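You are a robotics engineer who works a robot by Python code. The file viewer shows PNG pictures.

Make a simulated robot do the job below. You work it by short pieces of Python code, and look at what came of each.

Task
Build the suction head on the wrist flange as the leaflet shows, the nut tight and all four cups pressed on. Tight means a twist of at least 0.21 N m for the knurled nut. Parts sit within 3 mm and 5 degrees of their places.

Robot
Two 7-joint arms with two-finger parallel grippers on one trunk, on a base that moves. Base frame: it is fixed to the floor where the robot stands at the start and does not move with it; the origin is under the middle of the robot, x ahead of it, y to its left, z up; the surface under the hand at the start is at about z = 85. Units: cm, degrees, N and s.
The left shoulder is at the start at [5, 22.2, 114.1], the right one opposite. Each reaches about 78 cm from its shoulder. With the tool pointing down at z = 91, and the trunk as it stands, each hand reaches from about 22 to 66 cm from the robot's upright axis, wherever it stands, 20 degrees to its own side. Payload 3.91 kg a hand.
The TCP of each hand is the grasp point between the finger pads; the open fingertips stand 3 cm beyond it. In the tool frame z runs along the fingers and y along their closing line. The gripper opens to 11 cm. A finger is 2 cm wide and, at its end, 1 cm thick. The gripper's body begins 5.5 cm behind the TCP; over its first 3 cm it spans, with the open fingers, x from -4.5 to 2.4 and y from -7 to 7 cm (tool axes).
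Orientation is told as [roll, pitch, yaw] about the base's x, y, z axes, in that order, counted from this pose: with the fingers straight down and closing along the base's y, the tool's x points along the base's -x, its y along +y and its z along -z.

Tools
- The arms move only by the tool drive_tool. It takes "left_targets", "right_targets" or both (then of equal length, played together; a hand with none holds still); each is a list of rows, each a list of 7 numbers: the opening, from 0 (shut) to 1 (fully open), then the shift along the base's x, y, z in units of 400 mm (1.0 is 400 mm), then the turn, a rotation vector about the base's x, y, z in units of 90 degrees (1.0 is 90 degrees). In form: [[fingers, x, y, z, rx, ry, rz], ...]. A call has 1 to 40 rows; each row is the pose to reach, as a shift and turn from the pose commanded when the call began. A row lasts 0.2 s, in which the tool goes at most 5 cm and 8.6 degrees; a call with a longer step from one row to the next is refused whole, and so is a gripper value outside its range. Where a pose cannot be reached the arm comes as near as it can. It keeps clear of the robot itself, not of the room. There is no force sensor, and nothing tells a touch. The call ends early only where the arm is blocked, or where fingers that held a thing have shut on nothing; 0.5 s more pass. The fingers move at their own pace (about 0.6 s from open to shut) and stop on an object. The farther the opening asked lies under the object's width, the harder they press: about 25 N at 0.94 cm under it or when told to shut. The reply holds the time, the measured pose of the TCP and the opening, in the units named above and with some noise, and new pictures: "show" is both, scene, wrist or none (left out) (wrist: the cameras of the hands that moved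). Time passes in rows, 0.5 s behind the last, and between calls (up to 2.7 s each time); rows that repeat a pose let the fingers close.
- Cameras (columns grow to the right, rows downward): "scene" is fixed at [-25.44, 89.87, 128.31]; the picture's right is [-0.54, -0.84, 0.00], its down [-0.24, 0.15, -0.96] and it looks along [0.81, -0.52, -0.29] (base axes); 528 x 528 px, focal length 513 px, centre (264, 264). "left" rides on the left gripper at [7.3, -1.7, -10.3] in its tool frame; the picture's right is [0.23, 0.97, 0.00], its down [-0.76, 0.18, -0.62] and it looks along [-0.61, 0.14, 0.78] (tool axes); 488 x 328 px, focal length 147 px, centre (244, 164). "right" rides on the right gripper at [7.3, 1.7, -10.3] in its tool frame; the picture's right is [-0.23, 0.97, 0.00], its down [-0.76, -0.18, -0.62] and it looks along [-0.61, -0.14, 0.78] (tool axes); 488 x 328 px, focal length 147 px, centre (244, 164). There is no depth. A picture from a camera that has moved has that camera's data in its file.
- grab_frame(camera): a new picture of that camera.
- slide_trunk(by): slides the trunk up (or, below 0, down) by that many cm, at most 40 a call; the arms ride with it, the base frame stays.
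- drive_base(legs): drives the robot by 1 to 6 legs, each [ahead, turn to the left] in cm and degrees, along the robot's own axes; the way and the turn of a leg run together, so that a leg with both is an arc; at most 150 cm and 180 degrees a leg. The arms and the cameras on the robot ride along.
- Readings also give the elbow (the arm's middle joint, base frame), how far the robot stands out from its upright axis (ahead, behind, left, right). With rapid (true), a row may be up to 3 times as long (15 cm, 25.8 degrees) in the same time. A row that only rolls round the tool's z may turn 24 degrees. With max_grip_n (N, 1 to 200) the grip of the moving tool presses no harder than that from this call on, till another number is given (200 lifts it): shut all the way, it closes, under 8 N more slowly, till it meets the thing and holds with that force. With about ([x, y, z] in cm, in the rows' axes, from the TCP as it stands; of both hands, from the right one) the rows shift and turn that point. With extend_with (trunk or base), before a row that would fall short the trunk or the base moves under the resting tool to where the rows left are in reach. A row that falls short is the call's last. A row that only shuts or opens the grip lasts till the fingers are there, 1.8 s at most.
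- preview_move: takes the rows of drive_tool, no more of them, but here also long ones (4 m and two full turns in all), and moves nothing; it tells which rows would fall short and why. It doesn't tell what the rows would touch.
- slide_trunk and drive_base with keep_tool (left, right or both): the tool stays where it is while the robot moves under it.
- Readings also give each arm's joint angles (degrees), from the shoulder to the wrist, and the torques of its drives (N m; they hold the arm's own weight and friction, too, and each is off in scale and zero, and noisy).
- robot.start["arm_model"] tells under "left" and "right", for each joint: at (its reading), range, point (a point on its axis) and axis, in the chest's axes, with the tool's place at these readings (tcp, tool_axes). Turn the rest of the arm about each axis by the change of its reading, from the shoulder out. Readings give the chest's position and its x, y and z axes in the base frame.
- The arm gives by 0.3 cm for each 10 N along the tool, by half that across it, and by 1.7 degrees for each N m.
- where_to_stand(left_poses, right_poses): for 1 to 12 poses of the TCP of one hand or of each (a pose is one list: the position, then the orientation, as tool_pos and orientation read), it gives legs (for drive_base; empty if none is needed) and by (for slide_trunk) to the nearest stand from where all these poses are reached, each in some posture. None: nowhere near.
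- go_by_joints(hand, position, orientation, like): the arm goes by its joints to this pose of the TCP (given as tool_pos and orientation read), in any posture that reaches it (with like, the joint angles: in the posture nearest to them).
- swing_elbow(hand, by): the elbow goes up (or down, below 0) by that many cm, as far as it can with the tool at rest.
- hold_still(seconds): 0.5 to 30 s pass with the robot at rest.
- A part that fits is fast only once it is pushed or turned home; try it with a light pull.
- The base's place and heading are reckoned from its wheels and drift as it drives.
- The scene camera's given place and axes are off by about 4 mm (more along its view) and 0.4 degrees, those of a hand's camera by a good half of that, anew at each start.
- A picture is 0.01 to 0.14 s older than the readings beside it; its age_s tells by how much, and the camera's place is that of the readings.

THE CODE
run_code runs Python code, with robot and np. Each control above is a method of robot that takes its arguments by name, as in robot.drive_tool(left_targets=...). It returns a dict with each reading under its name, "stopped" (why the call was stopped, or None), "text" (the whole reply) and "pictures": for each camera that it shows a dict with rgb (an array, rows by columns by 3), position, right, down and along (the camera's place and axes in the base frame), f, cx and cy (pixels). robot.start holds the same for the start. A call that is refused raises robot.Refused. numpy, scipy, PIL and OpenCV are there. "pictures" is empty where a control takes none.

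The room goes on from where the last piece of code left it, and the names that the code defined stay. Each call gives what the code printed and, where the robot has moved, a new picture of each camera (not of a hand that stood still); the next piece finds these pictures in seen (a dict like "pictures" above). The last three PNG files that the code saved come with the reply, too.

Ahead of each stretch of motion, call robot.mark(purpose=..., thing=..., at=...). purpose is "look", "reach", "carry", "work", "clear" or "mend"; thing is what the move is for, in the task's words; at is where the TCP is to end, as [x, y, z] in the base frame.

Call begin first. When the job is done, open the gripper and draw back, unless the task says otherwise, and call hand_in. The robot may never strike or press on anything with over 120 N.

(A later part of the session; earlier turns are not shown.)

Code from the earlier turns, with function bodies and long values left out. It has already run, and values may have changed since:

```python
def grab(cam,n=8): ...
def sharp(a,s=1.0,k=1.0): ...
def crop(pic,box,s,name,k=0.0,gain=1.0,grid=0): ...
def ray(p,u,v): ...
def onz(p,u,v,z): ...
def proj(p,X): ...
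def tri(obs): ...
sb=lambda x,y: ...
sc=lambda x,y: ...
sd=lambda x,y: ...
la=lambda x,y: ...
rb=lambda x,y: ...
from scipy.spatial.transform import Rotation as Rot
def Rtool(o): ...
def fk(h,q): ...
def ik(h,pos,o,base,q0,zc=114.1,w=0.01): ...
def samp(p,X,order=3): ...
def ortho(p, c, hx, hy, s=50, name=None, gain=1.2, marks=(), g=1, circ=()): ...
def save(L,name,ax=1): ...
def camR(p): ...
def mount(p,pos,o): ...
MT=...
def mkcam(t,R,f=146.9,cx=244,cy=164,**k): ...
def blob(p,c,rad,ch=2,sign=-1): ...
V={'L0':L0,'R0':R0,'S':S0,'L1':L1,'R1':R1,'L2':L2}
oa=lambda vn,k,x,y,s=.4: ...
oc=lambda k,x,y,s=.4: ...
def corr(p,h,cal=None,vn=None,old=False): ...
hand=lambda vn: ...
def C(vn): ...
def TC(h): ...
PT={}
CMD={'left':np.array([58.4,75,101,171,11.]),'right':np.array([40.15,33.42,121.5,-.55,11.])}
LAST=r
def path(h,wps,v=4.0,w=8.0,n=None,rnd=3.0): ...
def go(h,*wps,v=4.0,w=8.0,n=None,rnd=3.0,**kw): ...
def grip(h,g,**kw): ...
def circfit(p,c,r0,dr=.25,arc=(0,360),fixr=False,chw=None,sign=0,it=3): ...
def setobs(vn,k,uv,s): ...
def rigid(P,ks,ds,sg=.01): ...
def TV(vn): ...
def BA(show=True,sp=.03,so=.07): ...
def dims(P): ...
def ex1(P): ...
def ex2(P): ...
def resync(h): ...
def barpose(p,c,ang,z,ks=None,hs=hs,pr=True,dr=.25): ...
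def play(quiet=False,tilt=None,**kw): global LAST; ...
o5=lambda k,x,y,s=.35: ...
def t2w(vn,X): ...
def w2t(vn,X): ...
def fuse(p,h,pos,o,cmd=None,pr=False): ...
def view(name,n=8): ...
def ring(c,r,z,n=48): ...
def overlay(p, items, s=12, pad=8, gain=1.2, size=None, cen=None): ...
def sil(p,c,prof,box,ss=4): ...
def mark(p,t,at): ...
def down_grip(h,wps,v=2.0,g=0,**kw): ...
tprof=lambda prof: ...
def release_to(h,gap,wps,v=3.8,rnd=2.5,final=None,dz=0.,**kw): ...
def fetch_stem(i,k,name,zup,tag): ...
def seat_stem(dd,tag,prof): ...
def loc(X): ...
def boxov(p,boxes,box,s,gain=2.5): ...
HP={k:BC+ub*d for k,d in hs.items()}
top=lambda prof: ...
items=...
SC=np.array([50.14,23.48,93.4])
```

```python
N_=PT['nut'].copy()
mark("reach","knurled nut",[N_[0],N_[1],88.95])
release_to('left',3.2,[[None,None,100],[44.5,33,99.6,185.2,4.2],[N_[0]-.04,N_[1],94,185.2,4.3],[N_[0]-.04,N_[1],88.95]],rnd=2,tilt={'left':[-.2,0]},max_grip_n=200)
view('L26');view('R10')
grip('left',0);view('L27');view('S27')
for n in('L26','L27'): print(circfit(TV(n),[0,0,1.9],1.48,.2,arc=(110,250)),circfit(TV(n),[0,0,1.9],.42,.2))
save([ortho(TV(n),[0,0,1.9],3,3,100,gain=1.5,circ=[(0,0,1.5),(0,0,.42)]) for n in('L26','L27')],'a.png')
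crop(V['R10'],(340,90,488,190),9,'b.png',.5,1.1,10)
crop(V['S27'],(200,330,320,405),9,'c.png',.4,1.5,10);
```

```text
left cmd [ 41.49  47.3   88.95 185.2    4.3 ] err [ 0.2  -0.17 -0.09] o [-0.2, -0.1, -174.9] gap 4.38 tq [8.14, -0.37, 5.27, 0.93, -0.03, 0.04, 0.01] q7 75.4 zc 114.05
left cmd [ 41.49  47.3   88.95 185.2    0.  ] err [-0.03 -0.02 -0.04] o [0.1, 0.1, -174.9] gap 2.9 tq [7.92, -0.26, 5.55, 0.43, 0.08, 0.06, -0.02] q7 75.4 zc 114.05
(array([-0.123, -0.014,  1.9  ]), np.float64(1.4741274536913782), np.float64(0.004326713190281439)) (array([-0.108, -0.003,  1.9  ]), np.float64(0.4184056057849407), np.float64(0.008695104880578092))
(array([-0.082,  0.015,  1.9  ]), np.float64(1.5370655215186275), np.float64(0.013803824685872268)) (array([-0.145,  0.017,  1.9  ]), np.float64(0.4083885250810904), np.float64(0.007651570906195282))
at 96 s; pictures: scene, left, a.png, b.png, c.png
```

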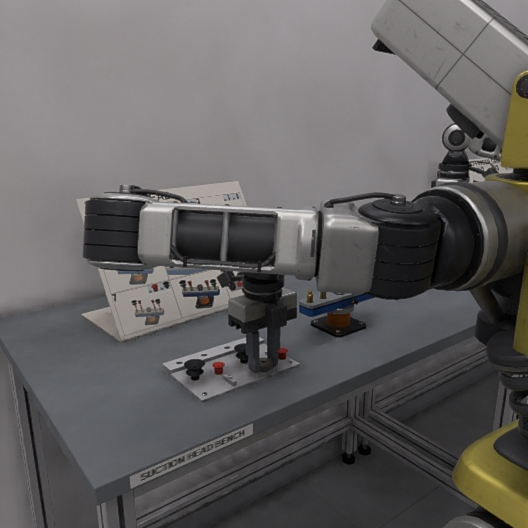

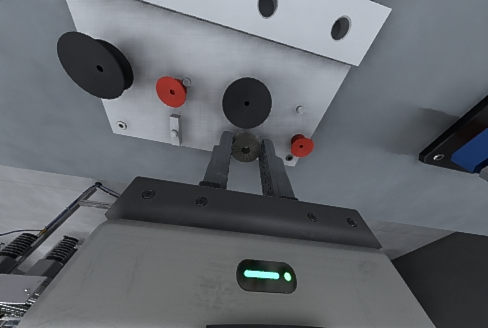

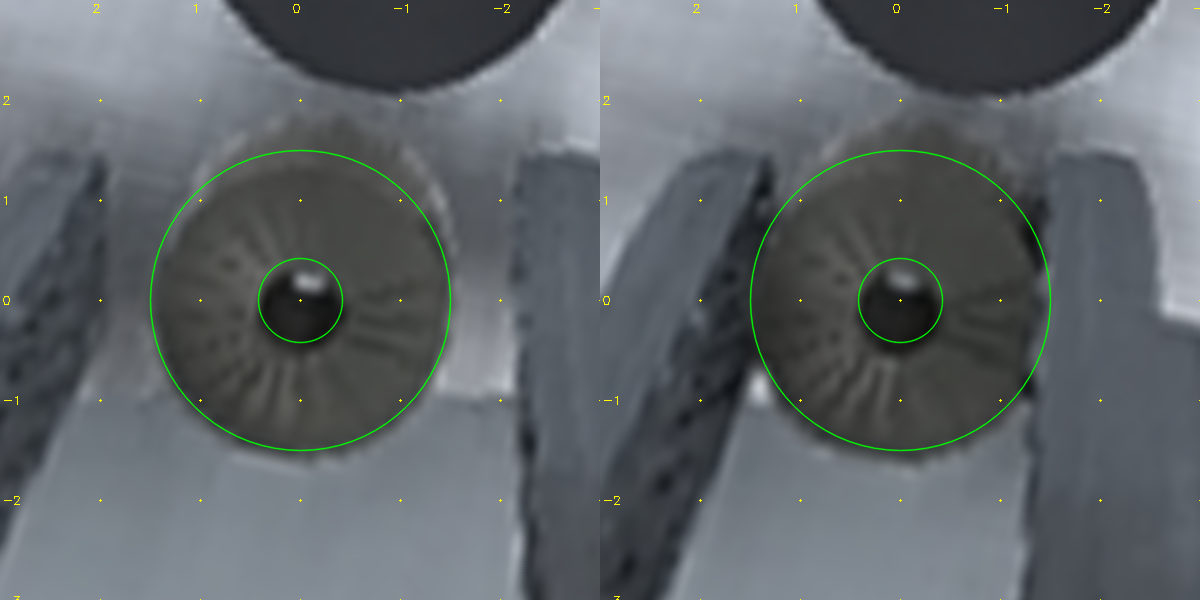

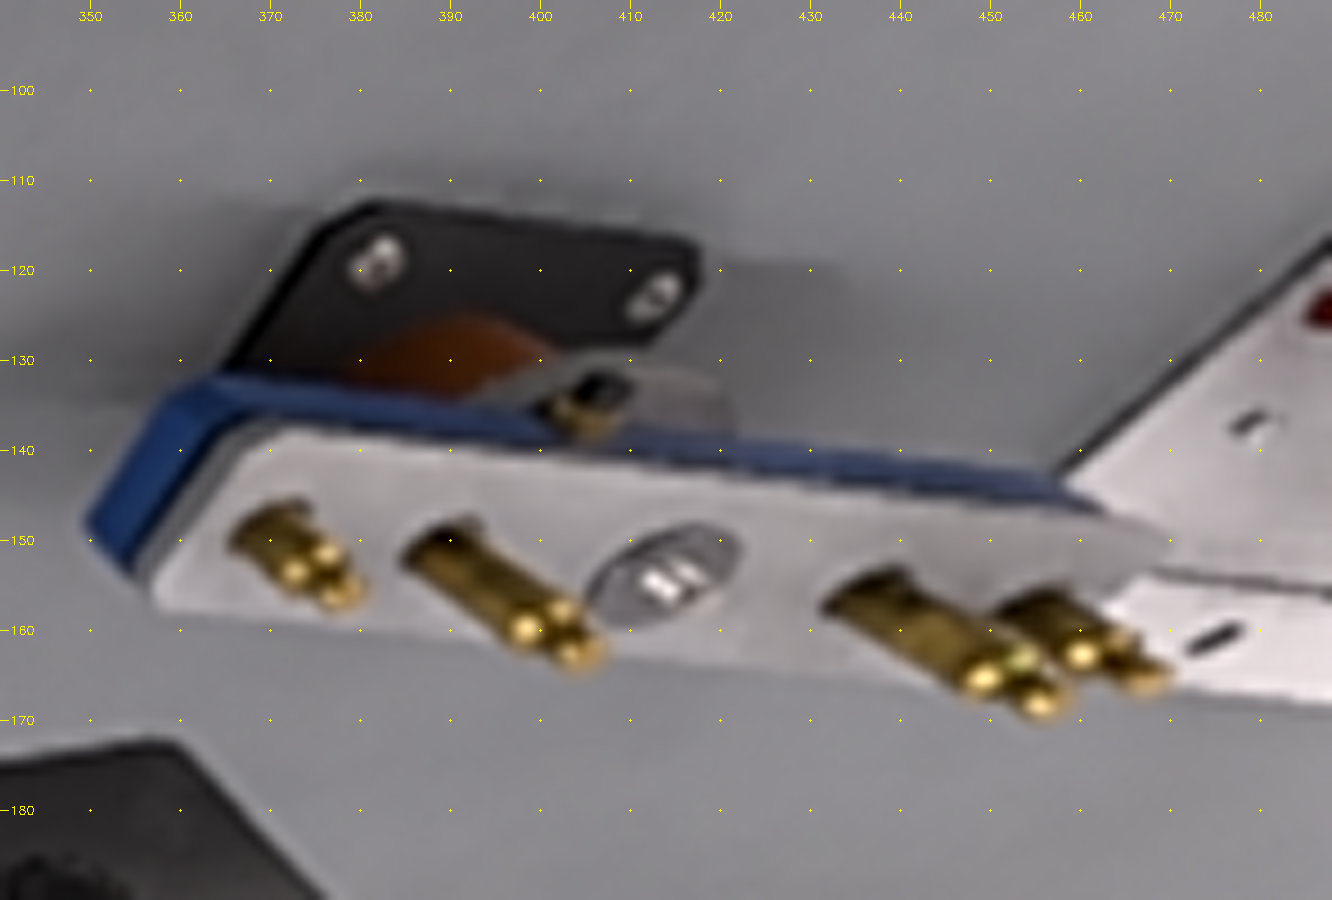

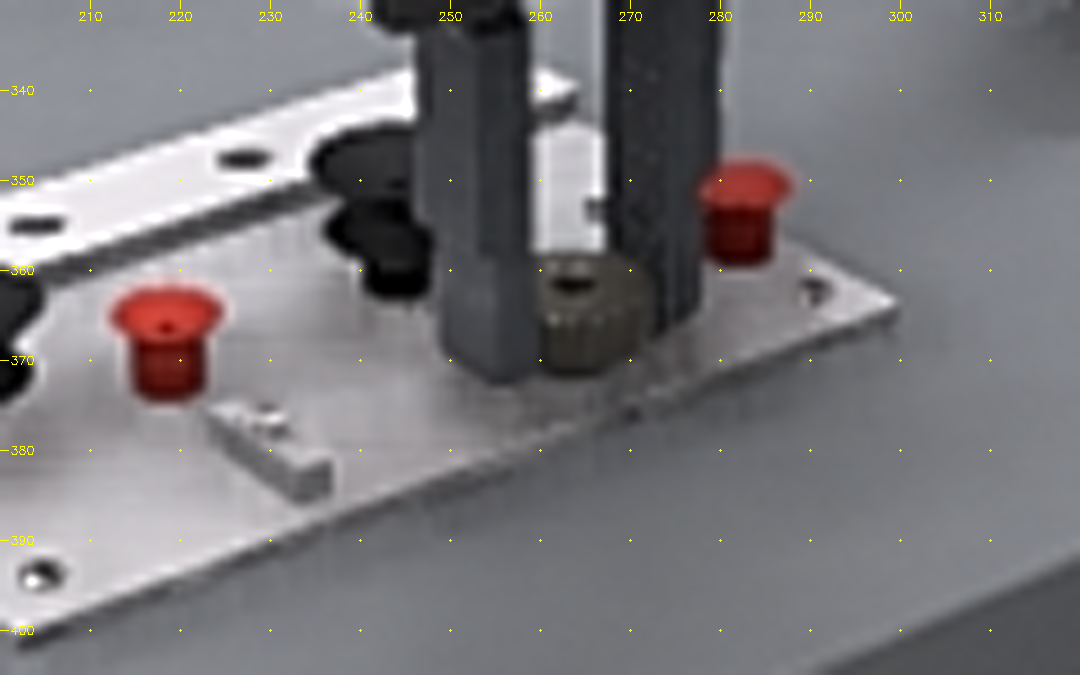

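```python
def fuse(p,h,pos,o,cmd=None,pr=False):
    if 'raw' not in p: p['raw']=(p['position'].copy(),camR(p))
    t,R=p['raw'];L=[Rtool(o),R@MT[h][1].T]
    Rt=Rot.from_matrix(L).mean().as_matrix()
    dp=t-Rt@MT[h][0]-pos;tcp=np.array(pos)+.4*dp;p['meas']=tcp.copy()
    if cmd is not None and np.linalg.norm(cmd[:3]-tcp)<.25: tcp=.4*tcp+.6*cmd[:3]
    R2=Rt@MT[h][1];p.update(position=tcp+Rt@MT[h][0],right=R2[:,0],down=R2[:,1],along=R2[:,2],tcp=tcp,Rt=Rt,rd=(pos,o),dp=dp)
for n,p in V.items():
    if 'rd' in p and 'cmd' in p:
        fuse(p,hand(n),*p['rd'],p['cmd']);print(n,(np.array(p['rd'][0])-p['cmd'][:3]).round(2),(np.array(p['rd'][0])+p['dp']-p['cmd'][:3]).round(2),Rot.from_matrix(p['Rt']@Rtool([0,0,p['cmd'][3]]).T).as_rotvec(degrees=True).round(2))
RR={'red1':1.08,'red2':1.08,'blk1':1.78,'blk2':1.78,'nut':1.48}
for vn in('L21','L26'):
    for k,rr in RR.items():
        p=C(vn);d=PT[k]-p['position'];a0=np.degrees(np.arctan2(d[1],d[0]))
        c,r_,e=circfit(p,PT[k],rr,.25,arc=(a0-95,a0+95));print(k,vn,c,round(r_,3),round(e,3))
        if e<.02 and abs(r_-rr)<.05:setobs(vn,k,proj(p,c),.25)
BA(tuple(items),sp=.04,so=.1)
print('nut in tool',w2t('L26',PT['nut']))
mark("carry","knurled nut onto the stud",[SC[0],SC[1],96.9])
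e_n=np.array([-.12,.01,0]);Y0=258
tcpn=lambda yaw,z:np.r_[(SC-Rtool([0,0,yaw])@e_n)[:2],z,yaw]
go('left',[None,None,95.5,190],[45,33,100,232],tcpn(Y0,100),v=3.2,rnd=5)
view('L28');view('S28')
print(circfit(TV('L28'),[0,0,1.9],1.48,.2,arc=(125,235),fixr=True),circfit(TV('L28'),[-.1,0,1.9],.42,.2))
save([ortho(TV('L28'),[0,0,1.9],3,3,100,gain=1.2,circ=[(-.12,0,1.5),(-.12,0,.42)]),ortho(C('L28'),SC,3,3,100,gain=1.,circ=[(*SC[:2],.3)])],'a.png')
crop(V['S28'],(295,260,385,330),10,'c.png',.4,1.5,10);
print(t2w('L28',[-.12,0.01,3.5]))
```

```text
L9 [ 0.01  0.12 -0.08] [ 0.01  0.03 -0.1 ] [ 0.01 -0.31  0.11]
L13 [-0.07  0.03  0.01] [ 0.   -0.19 -0.07] [ 0.27 -0.17  0.02]
L14 [-0.06 -0.02 -0.03] [-0.02 -0.08  0.06] [ 0.35 -0.13  0.02]
L15 [-0.1   0.05 -0.02] [-0.03 -0.08  0.06] [ 0.35 -0.18 -0.03]
L16 [0.12 0.11 0.17] [-0.01 -0.06  0.13] [ 0.29 -0.15 -0.04]
L17a [-0.02  0.08 -0.05] [-0.03  0.01 -0.12] [ 0.35 -0.17 -0.07]
L17b [ 0.   -0.07  0.11] [ 0.07  0.09 -0.11] [ 0.26 -0.48 -0.02]
L17c [0.06 0.06 0.02] [ 0.04 -0.07 -0.04] [ 0.28 -0.47 -0.01]
L18a [0.13 0.04 0.09] [ 0.03 -0.   -0.2 ] [ 0.36 -0.44 -0.03]
L18b [0.07 0.02 0.13] [ 0.01  0.01 -0.19] [ 0.35 -0.43  0.03]
L18c [0.06 0.11 0.05] [0.01 0.05 0.05] [ 0.52 -0.43  0.09]
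L19a [ 0.16 -0.06  0.  ] [ 0.08 -0.12 -0.16] [ 0.65 -0.15  0.04]
L19b [-0.09 -0.07 -0.09] [ 0.02 -0.03 -0.07] [ 0.69 -0.15  0.03]
L19c [ 0.01  0.01 -0.01] [-0.01 -0.04  0.01] [ 0.74 -0.26 -0.04]
R3 [0.02 0.09 0.02] [0.13 0.14 0.09] [-0.08 -0.05  0.03]
L20 [ 0.05 -0.01  0.04] [ 0.06 -0.24 -0.06] [-0.29  0.25  0.06]
R4 [0.04 0.08 0.02] [0.15 0.13 0.09] [-0.07 -0.16  0.03]
R5 [0.07 0.01 0.01] [-0.03  0.04  0.06] [-0.15 -0.1  -0.23]
R6 [-0.04 -0.1   0.07] [0.   0.03 0.23] [-0.06 -0.12 -0.26]
L21 [-0.04 -0.02 -0.04] [ 0.05 -0.08 -0.06] [ 0.28  0.04 -0.02]
R7 [0.1  0.   0.05] [-0.04 -0.02 -0.02] [-0.02 -0.02 -0.23]
L22 [-0.04 -0.02 -0.04] [ 0.05 -0.08 -0.06] [ 0.28  0.04 -0.03]
L23 [-0.14 -0.03 -0.1 ] [-0.05  0.01 -0.11] [ 0.28  0.13 -0.11]
R8 [ 0.14 -0.04  0.04] [-0.05  0.04 -0.06] [-0.1  -0.05 -0.01]
L24 [-0.03 -0.16  0.07] [ 0.09  0.04 -0.1 ] [ 0.25  0.05 -0.04]
L25 [ 0.12  0.01 -0.03] [ 0.12 -0.03  0.01] [ 0.2   0.03 -0.02]
R9 [ 0.13 -0.04  0.04] [-0.06  0.05 -0.05] [-0.09 -0.05 -0.01]
L26 [ 0.2  -0.17 -0.09] [ 0.08 -0.11 -0.07] [ 0.09  0.14 -0.07]
R10 [ 0.13 -0.05  0.03] [-0.05  0.04 -0.06] [-0.09 -0.04 -0.02]
L27 [-0.03 -0.02 -0.04] [ 0.07 -0.13  0.08] [-0.1  -0.16 -0.11]
red1 L21 [43.367 42.191 87.007] 1.048 0.008
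red2 L21 [44.611 54.375 86.98 ] 1.093 0.006
blk1 L21 [45.811 48.659 88.158] 1.773 0.007
blk2 L21 [44.931 58.603 88.187] 1.778 0.005
nut L21 [41.467 47.326 87.05 ] 1.469 0.008
red1 L26 [43.36  42.176 87.007] 1.081 0.007
red2 L26 [44.585 54.333 86.98 ] 1.094 0.004
blk1 L26 [45.804 48.645 88.158] 1.779 0.006
blk2 L26 [44.898 58.637 88.187] 1.776 0.005
nut L26 [41.449 47.261 87.05 ] 1.479 0.006
rms 0.421523432633535 7
left [-0.077 -0.311 -0.073  0.067 -0.406  0.111] [0.02 0.08 0.1  0.08 0.06 0.07]
right [ 0.02  -0.109  0.21  -0.052 -0.166  0.047] [0.03 0.08 0.1  0.11 0.09 0.09]
scene [ 0.23  -0.169  0.425  0.017 -0.417  0.007] [0.2  0.24 0.15 0.13 0.11 0.11]
drift [-0.728  0.538  0.473] [0.08 0.08 0.1 ]
fin [0.96  2.886] [0.02 0.12]
blk1 [45.853 48.665 88.171] [0.03 0.03 0.13] S[ 0.1 -0. ] L0[-0.1  0.3] R0[-0.2  0.2] L2[0.1 0.6] L20[-0.  0.] L21[-0.  -0.1] L26[-0.  0.]
blk2 [44.978 58.601 88.222] [0.03 0.03 0.12] S[ 0.1 -0.1] R0[0.5 0.3] L20[-0.1 -0. ] L19a[ 0.2 -0.1] L5[0.  0.1] L21[-0.1 -0.1] L26[ 0.1 -0.1]
nut [41.494 47.292 87.045] [0.03 0.03 0.12] S[0.1 0.2] L0[-0.   0.2] R0[0.4 0.1] L1[-0.2 -0. ] R1[ 0.1 -0.1] L2[0.2 0.6] L20[-0.  -0.1] L13[ 0.3 -0.1] L5[-0.1 -0.1] L21[0.1 0. ] L26[-0.1 -0. ]
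red1 [43.402 42.183 87.009] [0.03 0.03 0.12] S[ 0.1 -0. ] L0[0.2 0.1] R0[ 0.2 -0. ] L1[0.1 0. ] R1[-0.1 -0.1] L2[0.  0.5] L20[-0.  0.] L13[-0.1 -0. ] L5[-0.  0.] L21[-0.1 -0. ] L26[0.1 0. ]
red2 [44.639 54.355 86.978] [0.03 0.02 0.13] S[0.2 0.2] L0[0.1 0.2] R0[0.2 0. ] L1[-0.3 -0.3] R1[-0.3 -0.4] L20[-0.  0.] L19a[-0.1 -0.1] L5[-0.1 -0. ] L21[0.1 0.1] L26[-0.1 -0. ]
washer [40.86  54.226 86.525] [0.04 0.03 0.13] S[-0.1 -0.2] L0[ 0. -0.] R0[-0.6  0.1] L1[-0.1 -0.2] R1[ 0.3 -0.3] L20[0.1 0. ] L19a[-0.1  0. ] L5[-0.1  0.1]
nut in tool [-0.079 -0.037  1.859]
left cmd [ 50.16  23.6  100.   258.     0.  ] err [ 0.04 -0.12 -0.03] o [0.2, 0.1, -101.9] gap 2.9 tq [12.06, 2.23, 6.2, -0.92, 0.0, 0.0, -0.06] q7 152.7 zc 114.02
(array([-0.141,  0.014,  1.9  ]), 1.48, np.float64(0.011139259779035515)) (array([-0.141,  0.02 ,  1.9  ]), np.float64(0.4167078398919354), np.float64(0.005315905477410038))
[50.203 23.454 96.495]
at 99 s; pictures: scene, left, a.png, c.png
```

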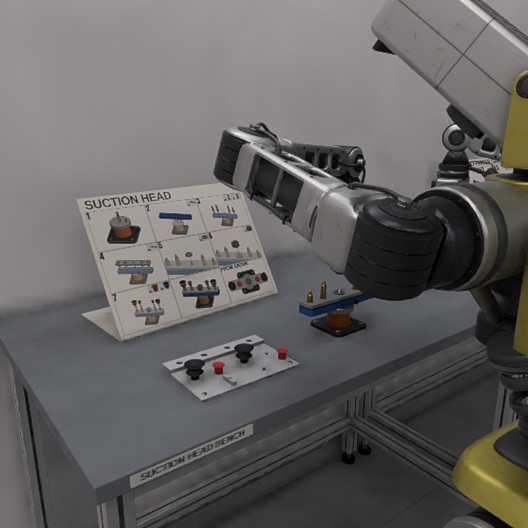

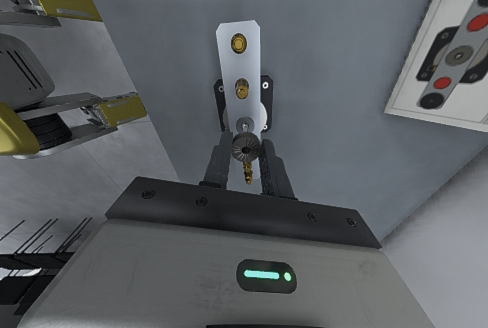

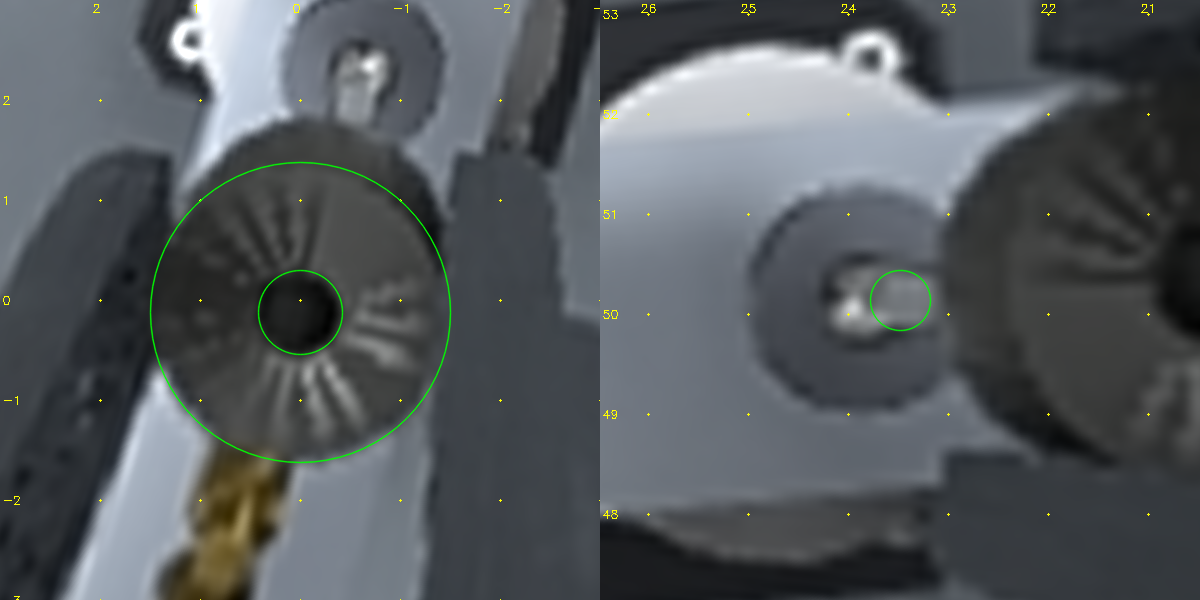

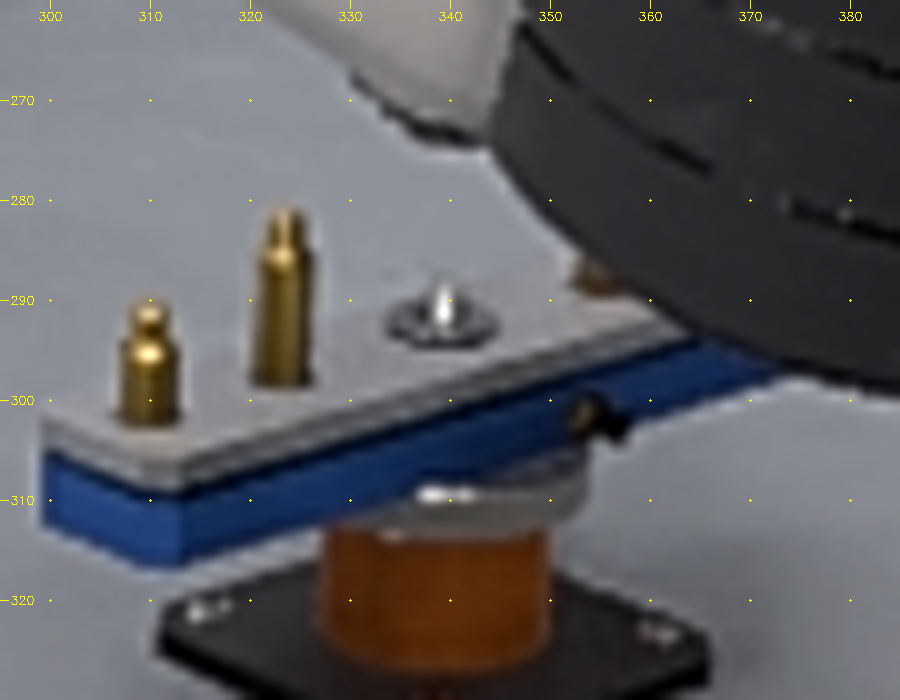

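```python
SC=np.array([50.12,23.47,93.4])
go('left',tcpn(Y0,97.4),tcpn(Y0,96.6),v=.9,rnd=.1)
view('L29');view('S29');view('R11')
def st(n): p=V[n];print(n,'meas',p['meas'].round(2),'cmd',p['cmd'].round(2))
st('L29')
print(circfit(TV('L29'),[-.1,0,1.86],.42,.2))
save([ortho(TV('L29'),[0,0,1.86],3,3,100,gain=1.2,circ=[(-.12,0,1.5),(-.12,0,.42)])],'a.png')
crop(V['S29'],(295,260,385,330),10,'c.png',.4,1.8,10);
crop(V['R11'],(360,120,488,200),9,'b.png',.5,1.3,10);print(LAST['text'])
```

```text
left cmd [ 50.14  23.59  96.6  258.     0.  ] err [0.15 0.   0.04] o [0.2, 0.1, -102.0] gap 2.9 tq [10.83, 1.02, 5.21, -0.82, -0.02, -0.09, 0.06] q7 153.5 zc 114.02
L29 meas [50.25 23.57 96.65] cmd [ 50.14  23.59  96.6  258.     0.  ]
(array([-0.127,  0.01 ,  1.86 ]), np.float64(0.39919989457180943), np.float64(0.006542399947824407))
time_s: 100.5
left_tool_pos: [50.29, 23.59, 96.64]
left_orientation: [0.2, 0.1, -102.0]
left_finger_gap: 2.9
left_joint angles: [102.1, 6.7, -102.3, 84.1, -77.0, 80.7, 153.5]
left_joint torques: [10.83, 1.02, 5.21, -0.82, -0.02, -0.09, 0.06]
left_elbow: [41.23, 50.74, 119.99]
right_tool_pos: [49.14, -7.56, 104.03]
right_orientation: [-0.2, 0.0, 25.1]
right_finger_gap: 5.38
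right_joint angles: [100.4, 66.5, -86.2, 100.4, 96.5, -102.3, 9.3]
right_joint torques: [9.48, -1.32, 5.91, -0.26, 0.1, 0.05, -0.05]
right_elbow: [25.1, -21.86, 116.52]
left joints allow a turn about the tool's z of: [320.0, -20.0]
trunk travel left (down, up): [-38.2, 10.0]
robot x, y, heading: [6.57, 27.08, -0.7]
stands out: [49.5, 29.3, 29.8, 55.0]
chest position: [6.74, 27.12, 114.02]
chest axes: [[1.0, -0.0086, 0.0], [0.0086, 1.0, 0.0001], [0.0, -0.0001, 1.0]]
at 101 s; pictures: scene, left, a.png, c.png, b.png
```

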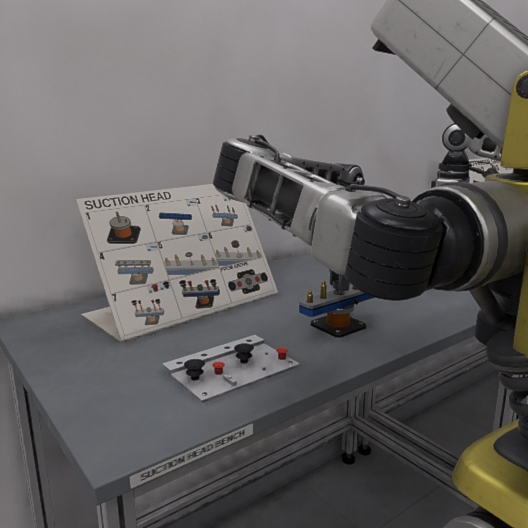

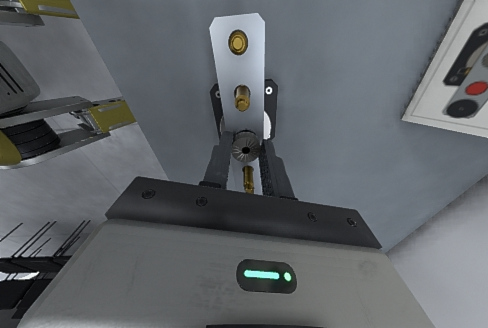

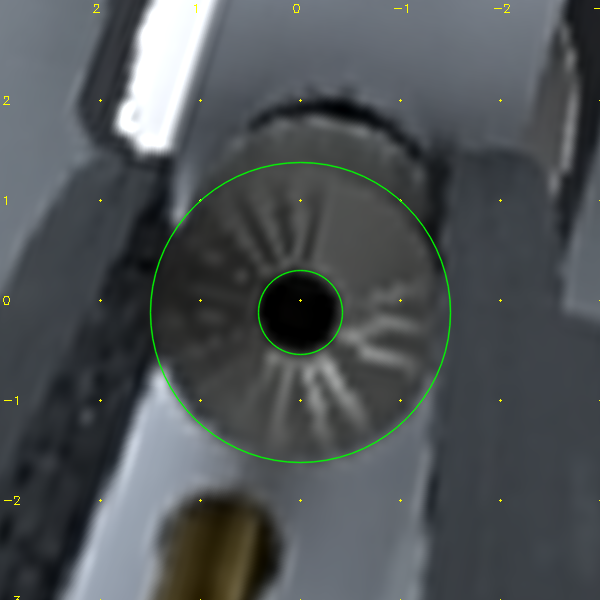

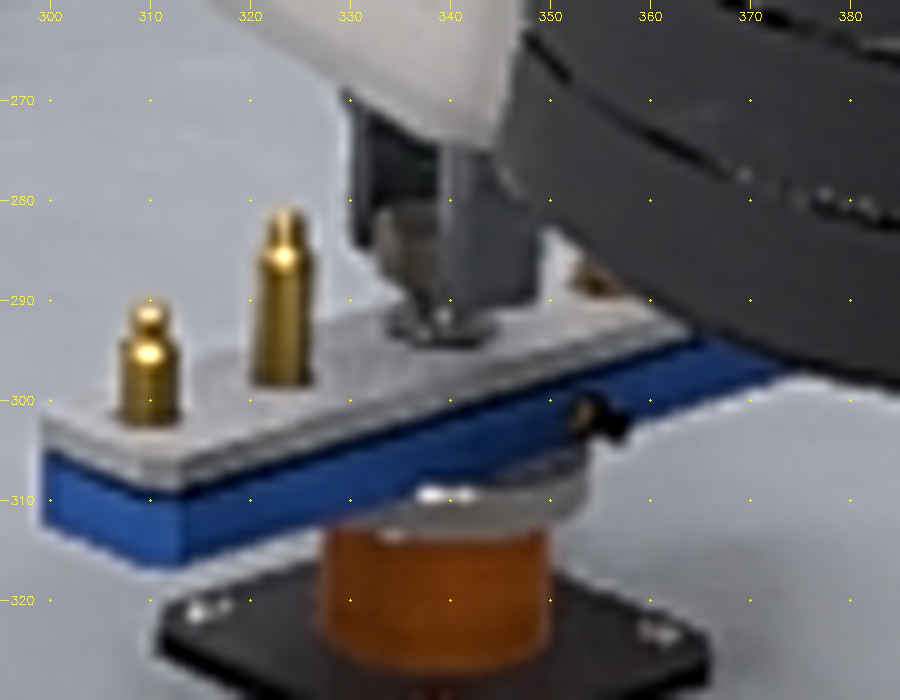

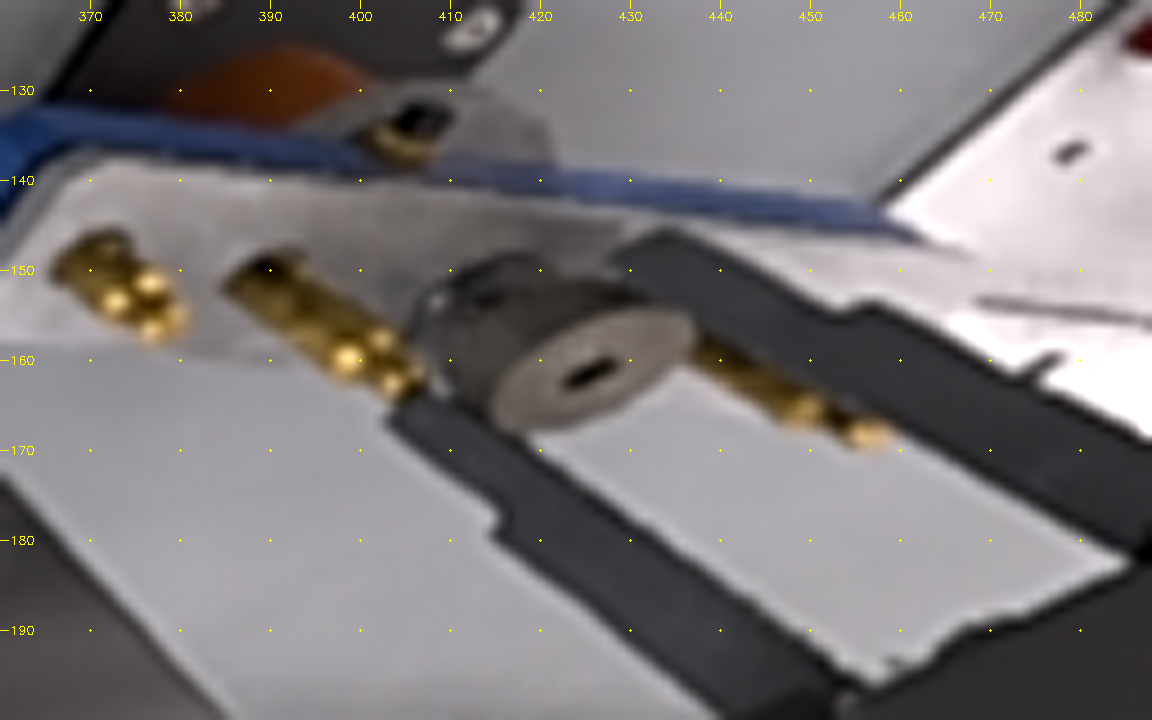

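```python
def nutz(n):
    p=C(n);best=[]
    for z in np.arange(93.6,95.3,.02):
        X=np.concatenate([ring(SC,r_,z,16) for r_ in(.1,.25)])[None];best.append((samp(p,X).mean(),z))
    z=min(best)[1];uv=proj(p,[*SC[:2],z]);x0,y0=int(uv[0])-4,int(uv[1])-3
    a=p['rgbf'][y0:y0+7,x0:x0+9].mean(2);w=np.clip((a.min()+np.median(a))/2-a,0,None);gy,gx=np.mgrid[:7,:9]
    c=np.array([x0+.5+(w*gx).sum()/w.sum(),y0+.5+(w*gy).sum()/w.sum()]);print(n,'nut top z',round(z,2),'px',c.round(2));return c
nutz('R11')
mark("work","knurled nut, screwed down clockwise",[SC[0],SC[1],96.0])
yy=np.linspace(Y0,-48,38)[1:];zz=np.interp(np.arange(37),[0,3,36],[96.55,96.47,96.33])
play(left=[np.r_[tcpn(y,z),0] for y,z in zip(yy,zz)],max_grip_n=16)
view('L30');view('S30');view('R12');st('L30');nutz('R12')
print(circfit(TV('L30'),[-.1,0,1.86],.42,.2))
save([ortho(TV(n),[0,0,1.86],3,3,100,gain=1.2,circ=[(-.12,0,1.5),(-.12,0,.42)]) for n in('L29','L30')],'a.png')
crop(V['S30'],(295,260,385,330),10,'c.png',.4,1.8,10);
crop(V['R12'],(360,120,488,200),9,'b.png',.5,1.3,10);
```

```text
R11 nut top z 94.68 px [425.52 161.59]
left cmd [ 50.03  23.55  96.33 -48.     0.  ] err [ 0.15 -0.08  0.06] o [0.1, -0.1, -48.1] gap 2.94 tq [9.83, 1.12, 4.82, 0.33, 0.11, 0.08, -0.09] q7 -151.1 zc 114.09
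L30 meas [50.15 23.53 96.37] cmd [ 50.03  23.55  96.33 -48.     0.  ]
R12 nut top z 94.5 px [423.69 161.46]
(array([-0.134,  0.017,  1.86 ]), np.float64(0.4132811960908935), np.float64(0.008556087576508081))
at 108 s; pictures: scene, left, a.png, c.png, b.png
```

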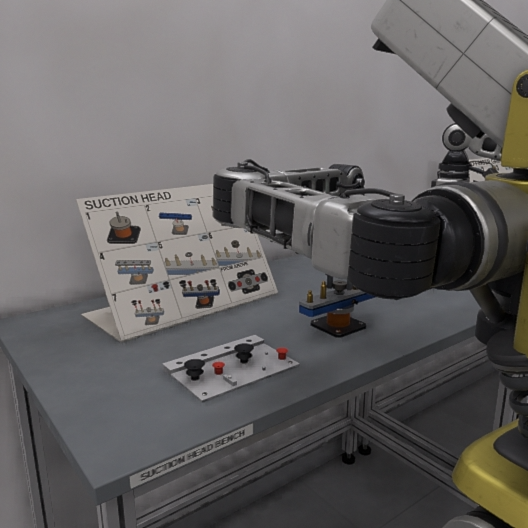

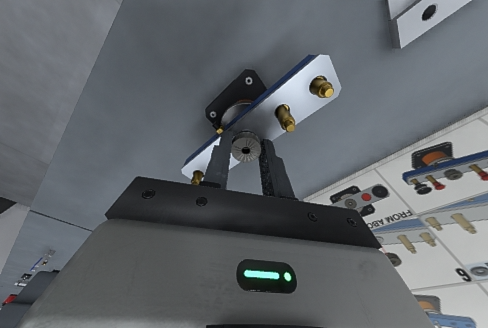

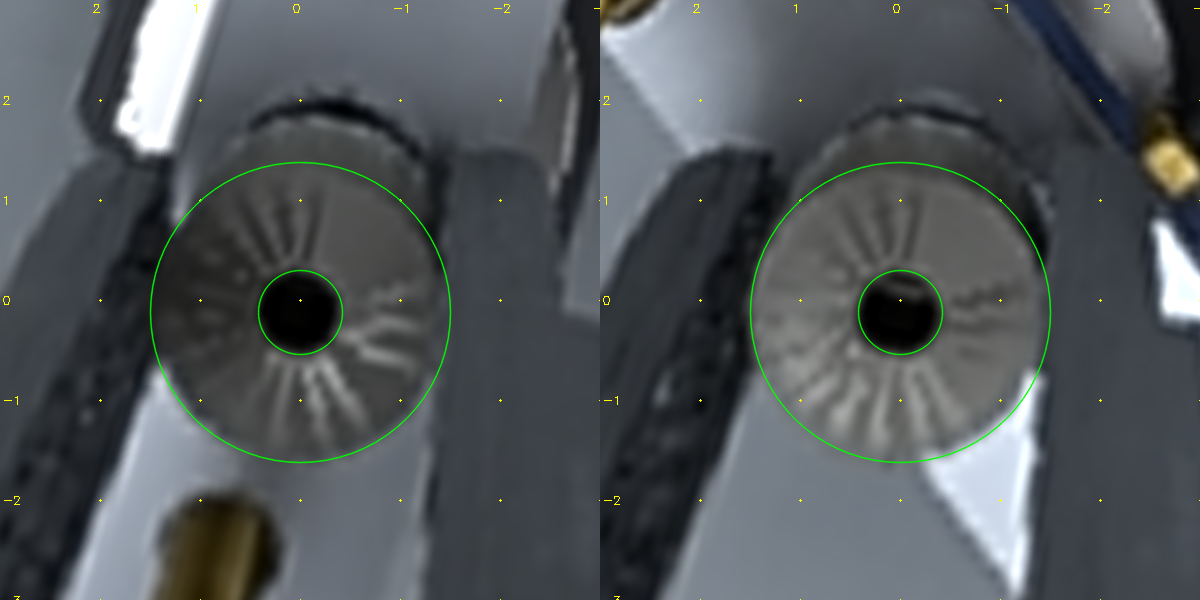

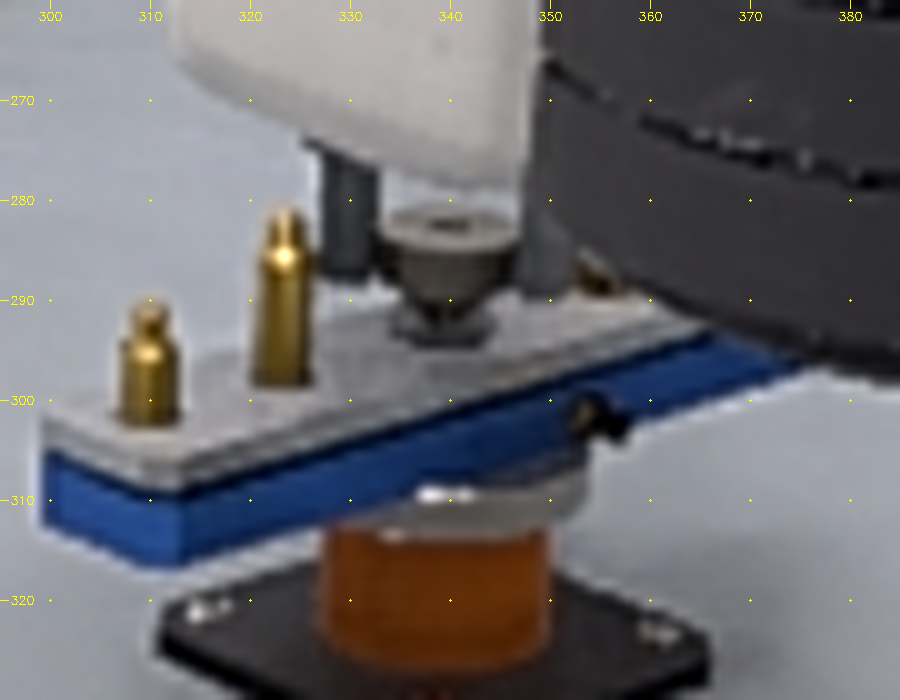

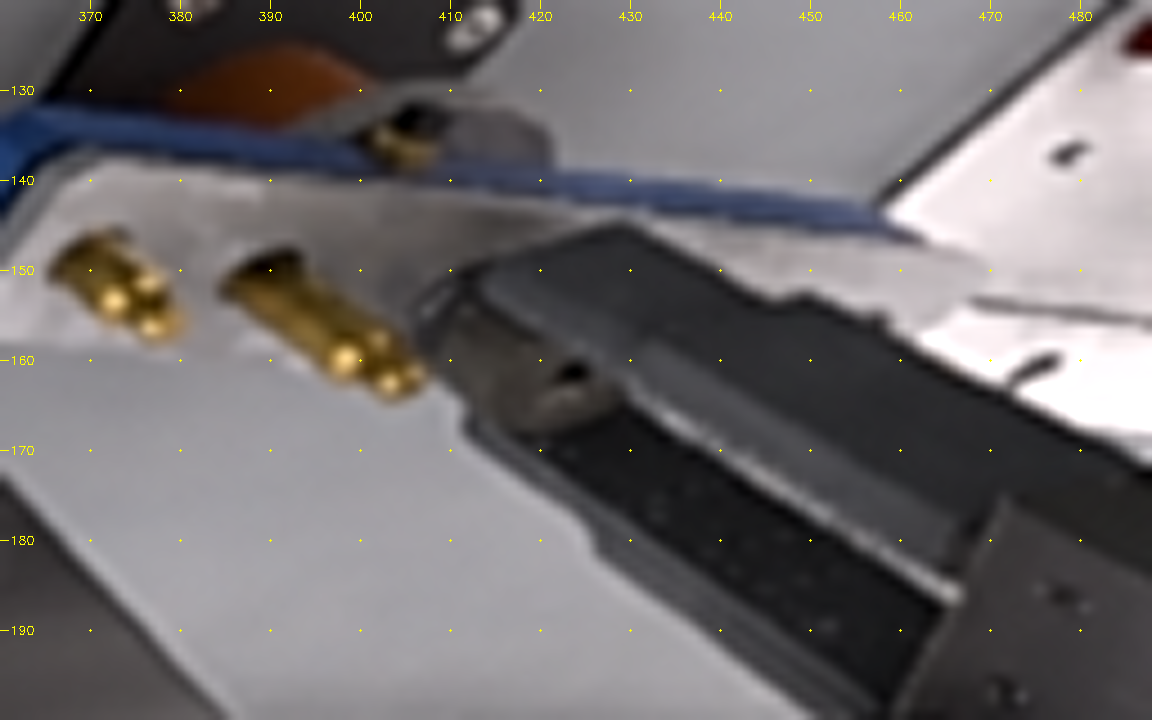

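```python
def rollrows(q,y1,step):
    n=int(np.ceil(abs(y1-q[3])/step))+1;k=np.arange(n)+.5;vel=np.minimum(1,np.minimum(k,n-k));u=np.cumsum(vel)/vel.sum()
    return [np.r_[q[:3],q[3]+(y1-q[3])*t,q[4]] for t in u]
def rewind(tag,z,y1=262,f=16):
    q=CMD['left'].copy();q[4]=3.8;q2=np.r_[SC[:2],z,q[3],3.8]
    rows=[q,q,q2]+rollrows(q2,y1,23.5)
    play(left=rows);view('L'+tag+'o');view('R'+tag);nutz('R'+tag)
    print('open',circfit(TV('L'+tag+'o'),[0,0,1.86],.42,.25),circfit(TV('L'+tag+'o'),[0,0,1.86],1.48,.25,arc=(100,260)))
    grip('left',0,max_grip_n=f);view('L'+tag+'a')
    print('shut',circfit(TV('L'+tag+'a'),[0,0,1.86],.42,.25))
rewind('31',96.35)
save([ortho(TV(n),[0,0,1.86],3,3,100,gain=1.2,circ=[(0,0,1.5),(0,0,.42)]) for n in('L31o','L31a')],'a.png')
crop(V['R31'],(360,120,488,200),9,'b.png',.5,1.3,10);
```

```text
left cmd [ 50.12  23.47  96.35 262.     3.8 ] err [ 0.06  0.01 -0.03] o [0.1, 0.1, -97.8] gap 3.82 tq [12.12, 1.21, 5.94, -0.77, -0.02, 0.03, 0.01] q7 157.5 zc 113.93
R31 nut top z 94.56 px [424.75 161.13]
open (array([-0.149,  0.044,  1.86 ]), np.float64(0.40444684025743355), np.float64(0.005713262653404133)) (array([-0.191,  0.065,  1.86 ]), np.float64(1.480791804137282), np.float64(0.007360755554165155))
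left cmd [ 50.12  23.47  96.35 262.     0.  ] err [ 0.09  0.01 -0.02] o [0.1, 0.1, -97.8] gap 2.85 tq [11.62, 1.09, 5.62, -0.94, 0.11, 0.12, -0.06] q7 157.5 zc 113.93
shut (array([-0.138,  0.031,  1.86 ]), np.float64(0.40965853186746054), np.float64(0.004925870626011297))
at 114 s; pictures: scene, left, a.png, b.png
```

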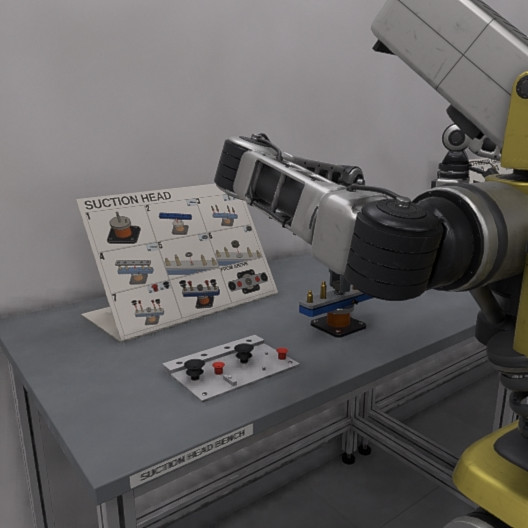

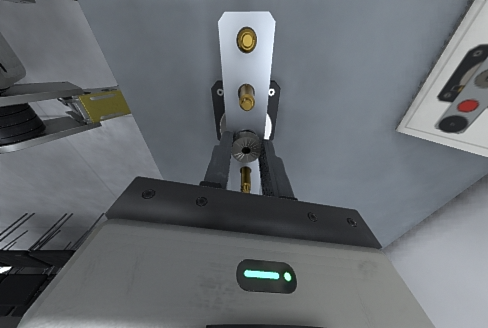

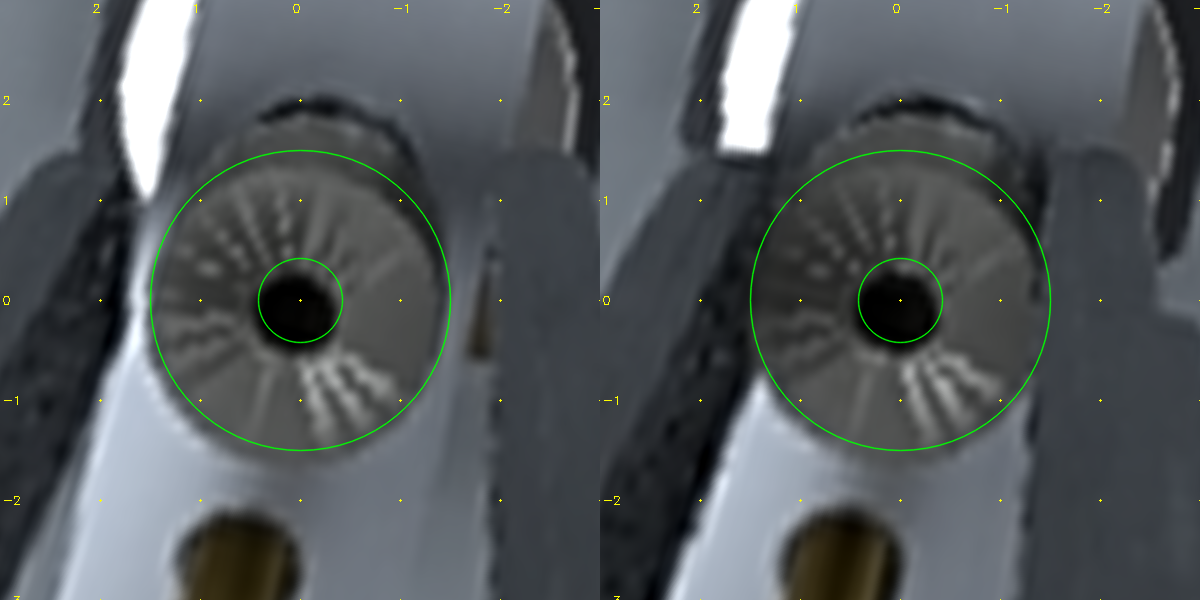

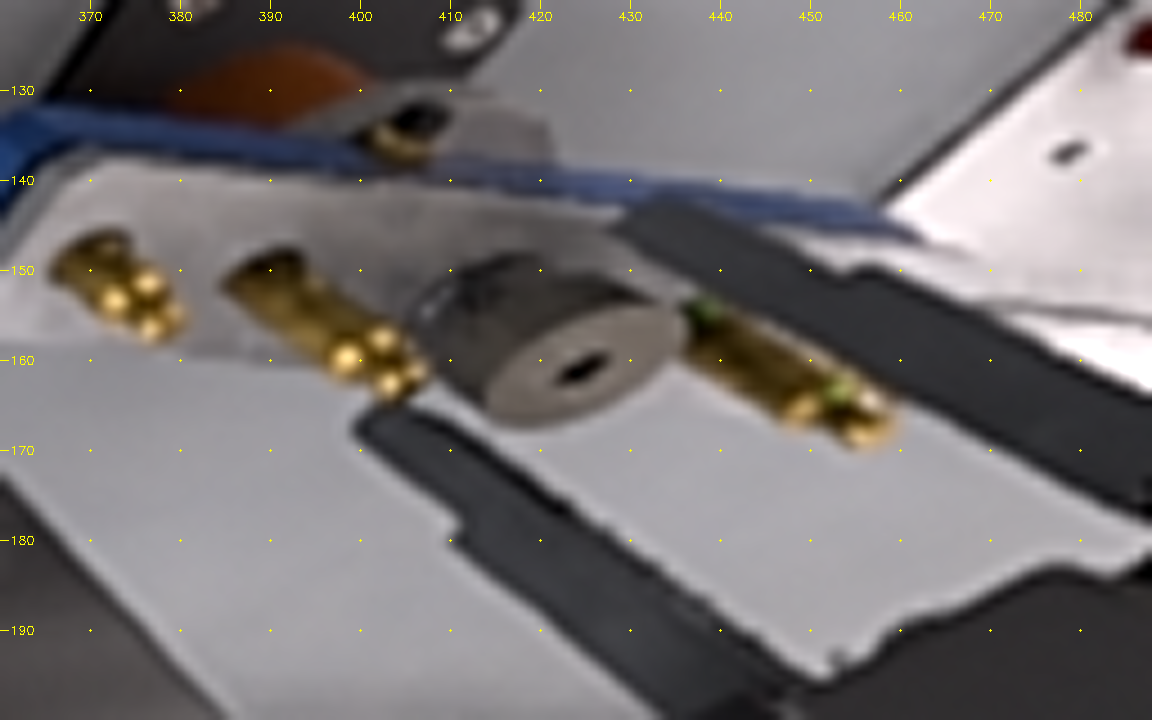

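```python
def stroke(tag,dz=-.1,y1=-58,step=20):
    q=CMD['left'].copy();q[2]+=dz;q[3]-=6
    play(left=[q]+rollrows(q,y1,step));view('L'+tag+'b');view('S'+tag);st('L'+tag+'b')
    save([ortho(TV(n),[0,0,1.8],2.5,2.5,110,gain=1.4) for n in('L'+tag+'a','L'+tag+'b')],'a.png')
    crop(V['S'+tag],(310,270,370,315),14,'c.png',.4,1.8,10)
stroke('31')
```

```text
left cmd [ 50.12  23.47  96.25 -58.     0.  ] err [ 0.05 -0.17 -0.01] o [0.2, 0.1, -57.8] gap 2.84 tq [11.91, 0.79, 6.03, 0.13, -0.07, 0.17, -0.07] q7 -161.1 zc 113.78
L31b meas [50.17 23.34 96.21] cmd [ 50.12  23.47  96.25 -58.     0.  ]
at 117 s; pictures: scene, left, a.png, c.png
```

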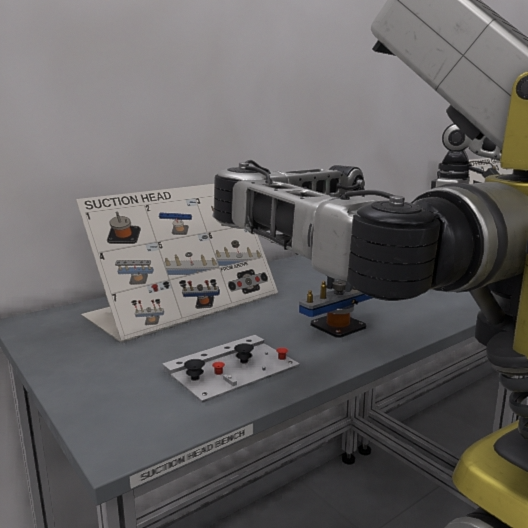

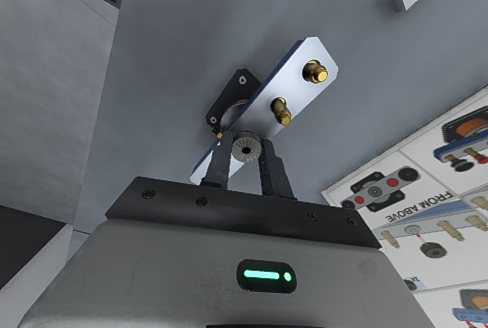

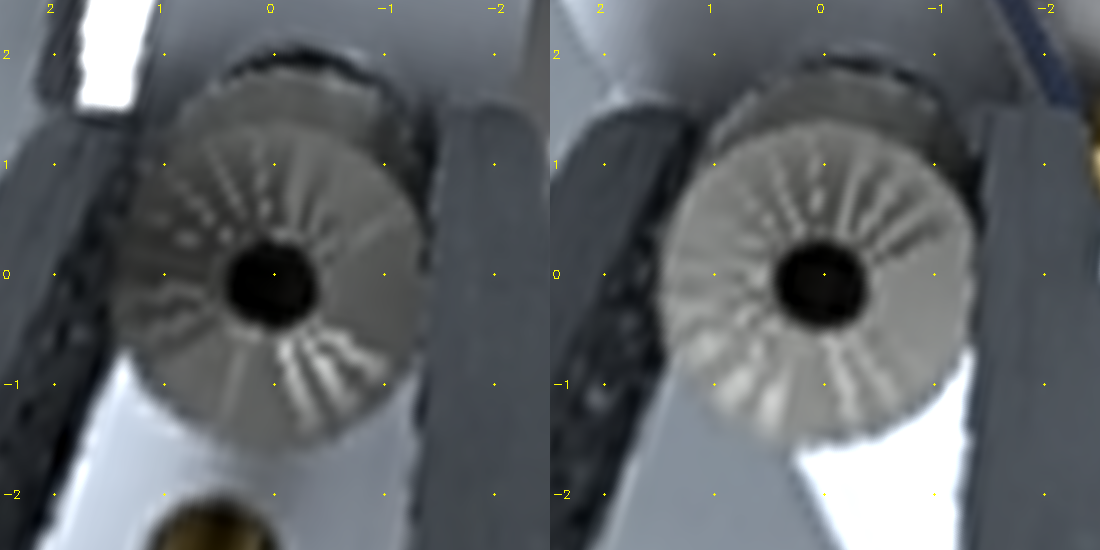

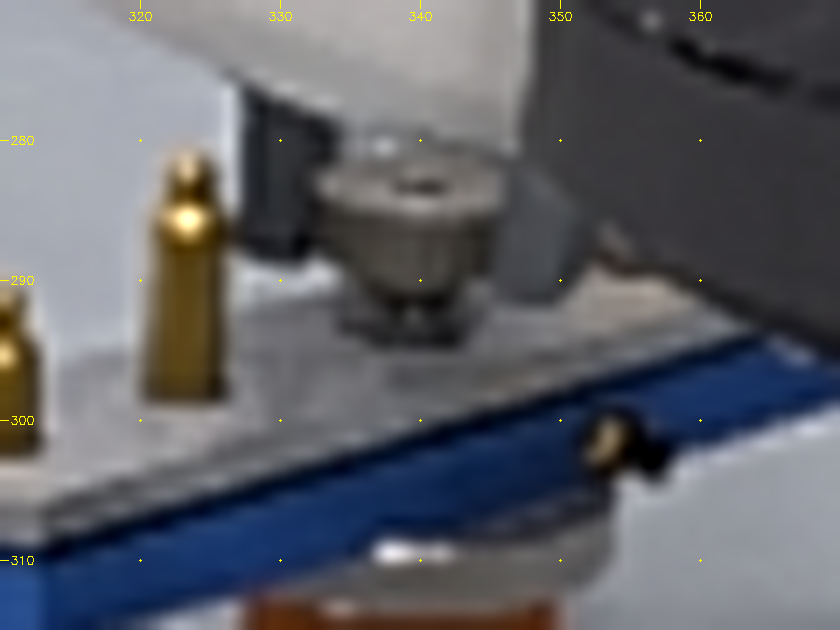

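```python
rewind('32',96.25);stroke('32',dz=-.12)
```

```text
left cmd [ 50.12  23.47  96.25 262.     3.8 ] err [ 0.05 -0.14 -0.03] o [0.3, 0.0, -97.8] gap 3.82 tq [12.16, 1.17, 5.59, -0.93, 0.13, 0.06, 0.01] q7 157.9 zc 113.75
R32 nut top z 94.44 px [424.04 160.86]
open (array([-0.176,  0.037,  1.86 ]), np.float64(0.40669044593629355), np.float64(0.020402333660017397)) (array([-0.211,  0.035,  1.86 ]), np.float64(1.4726870698142982), np.float64(0.007629039527985437))
left cmd [ 50.12  23.47  96.25 262.     0.  ] err [ 0.05 -0.14 -0.03] o [0.2, 0.0, -97.7] gap 2.86 tq [11.77, 1.12, 5.91, -0.85, 0.08, 0.08, 0.01] q7 158.0 zc 113.75
shut (array([-0.16 ,  0.047,  1.86 ]), np.float64(0.41216421572555395), np.float64(0.014702459339024365))
left cmd [ 50.12  23.47  96.13 -58.     0.  ] err [ 0.1  -0.04 -0.06] o [0.3, 0.2, -58.0] gap 2.81 tq [11.58, 1.41, 6.21, 0.08, 0.12, 0.15, -0.1] q7 -161.2 zc 113.91
L32b meas [50.19 23.43 96.11] cmd [ 50.12  23.47  96.13 -58.     0.  ]
at 126 s; pictures: scene, a.png, c.png
```

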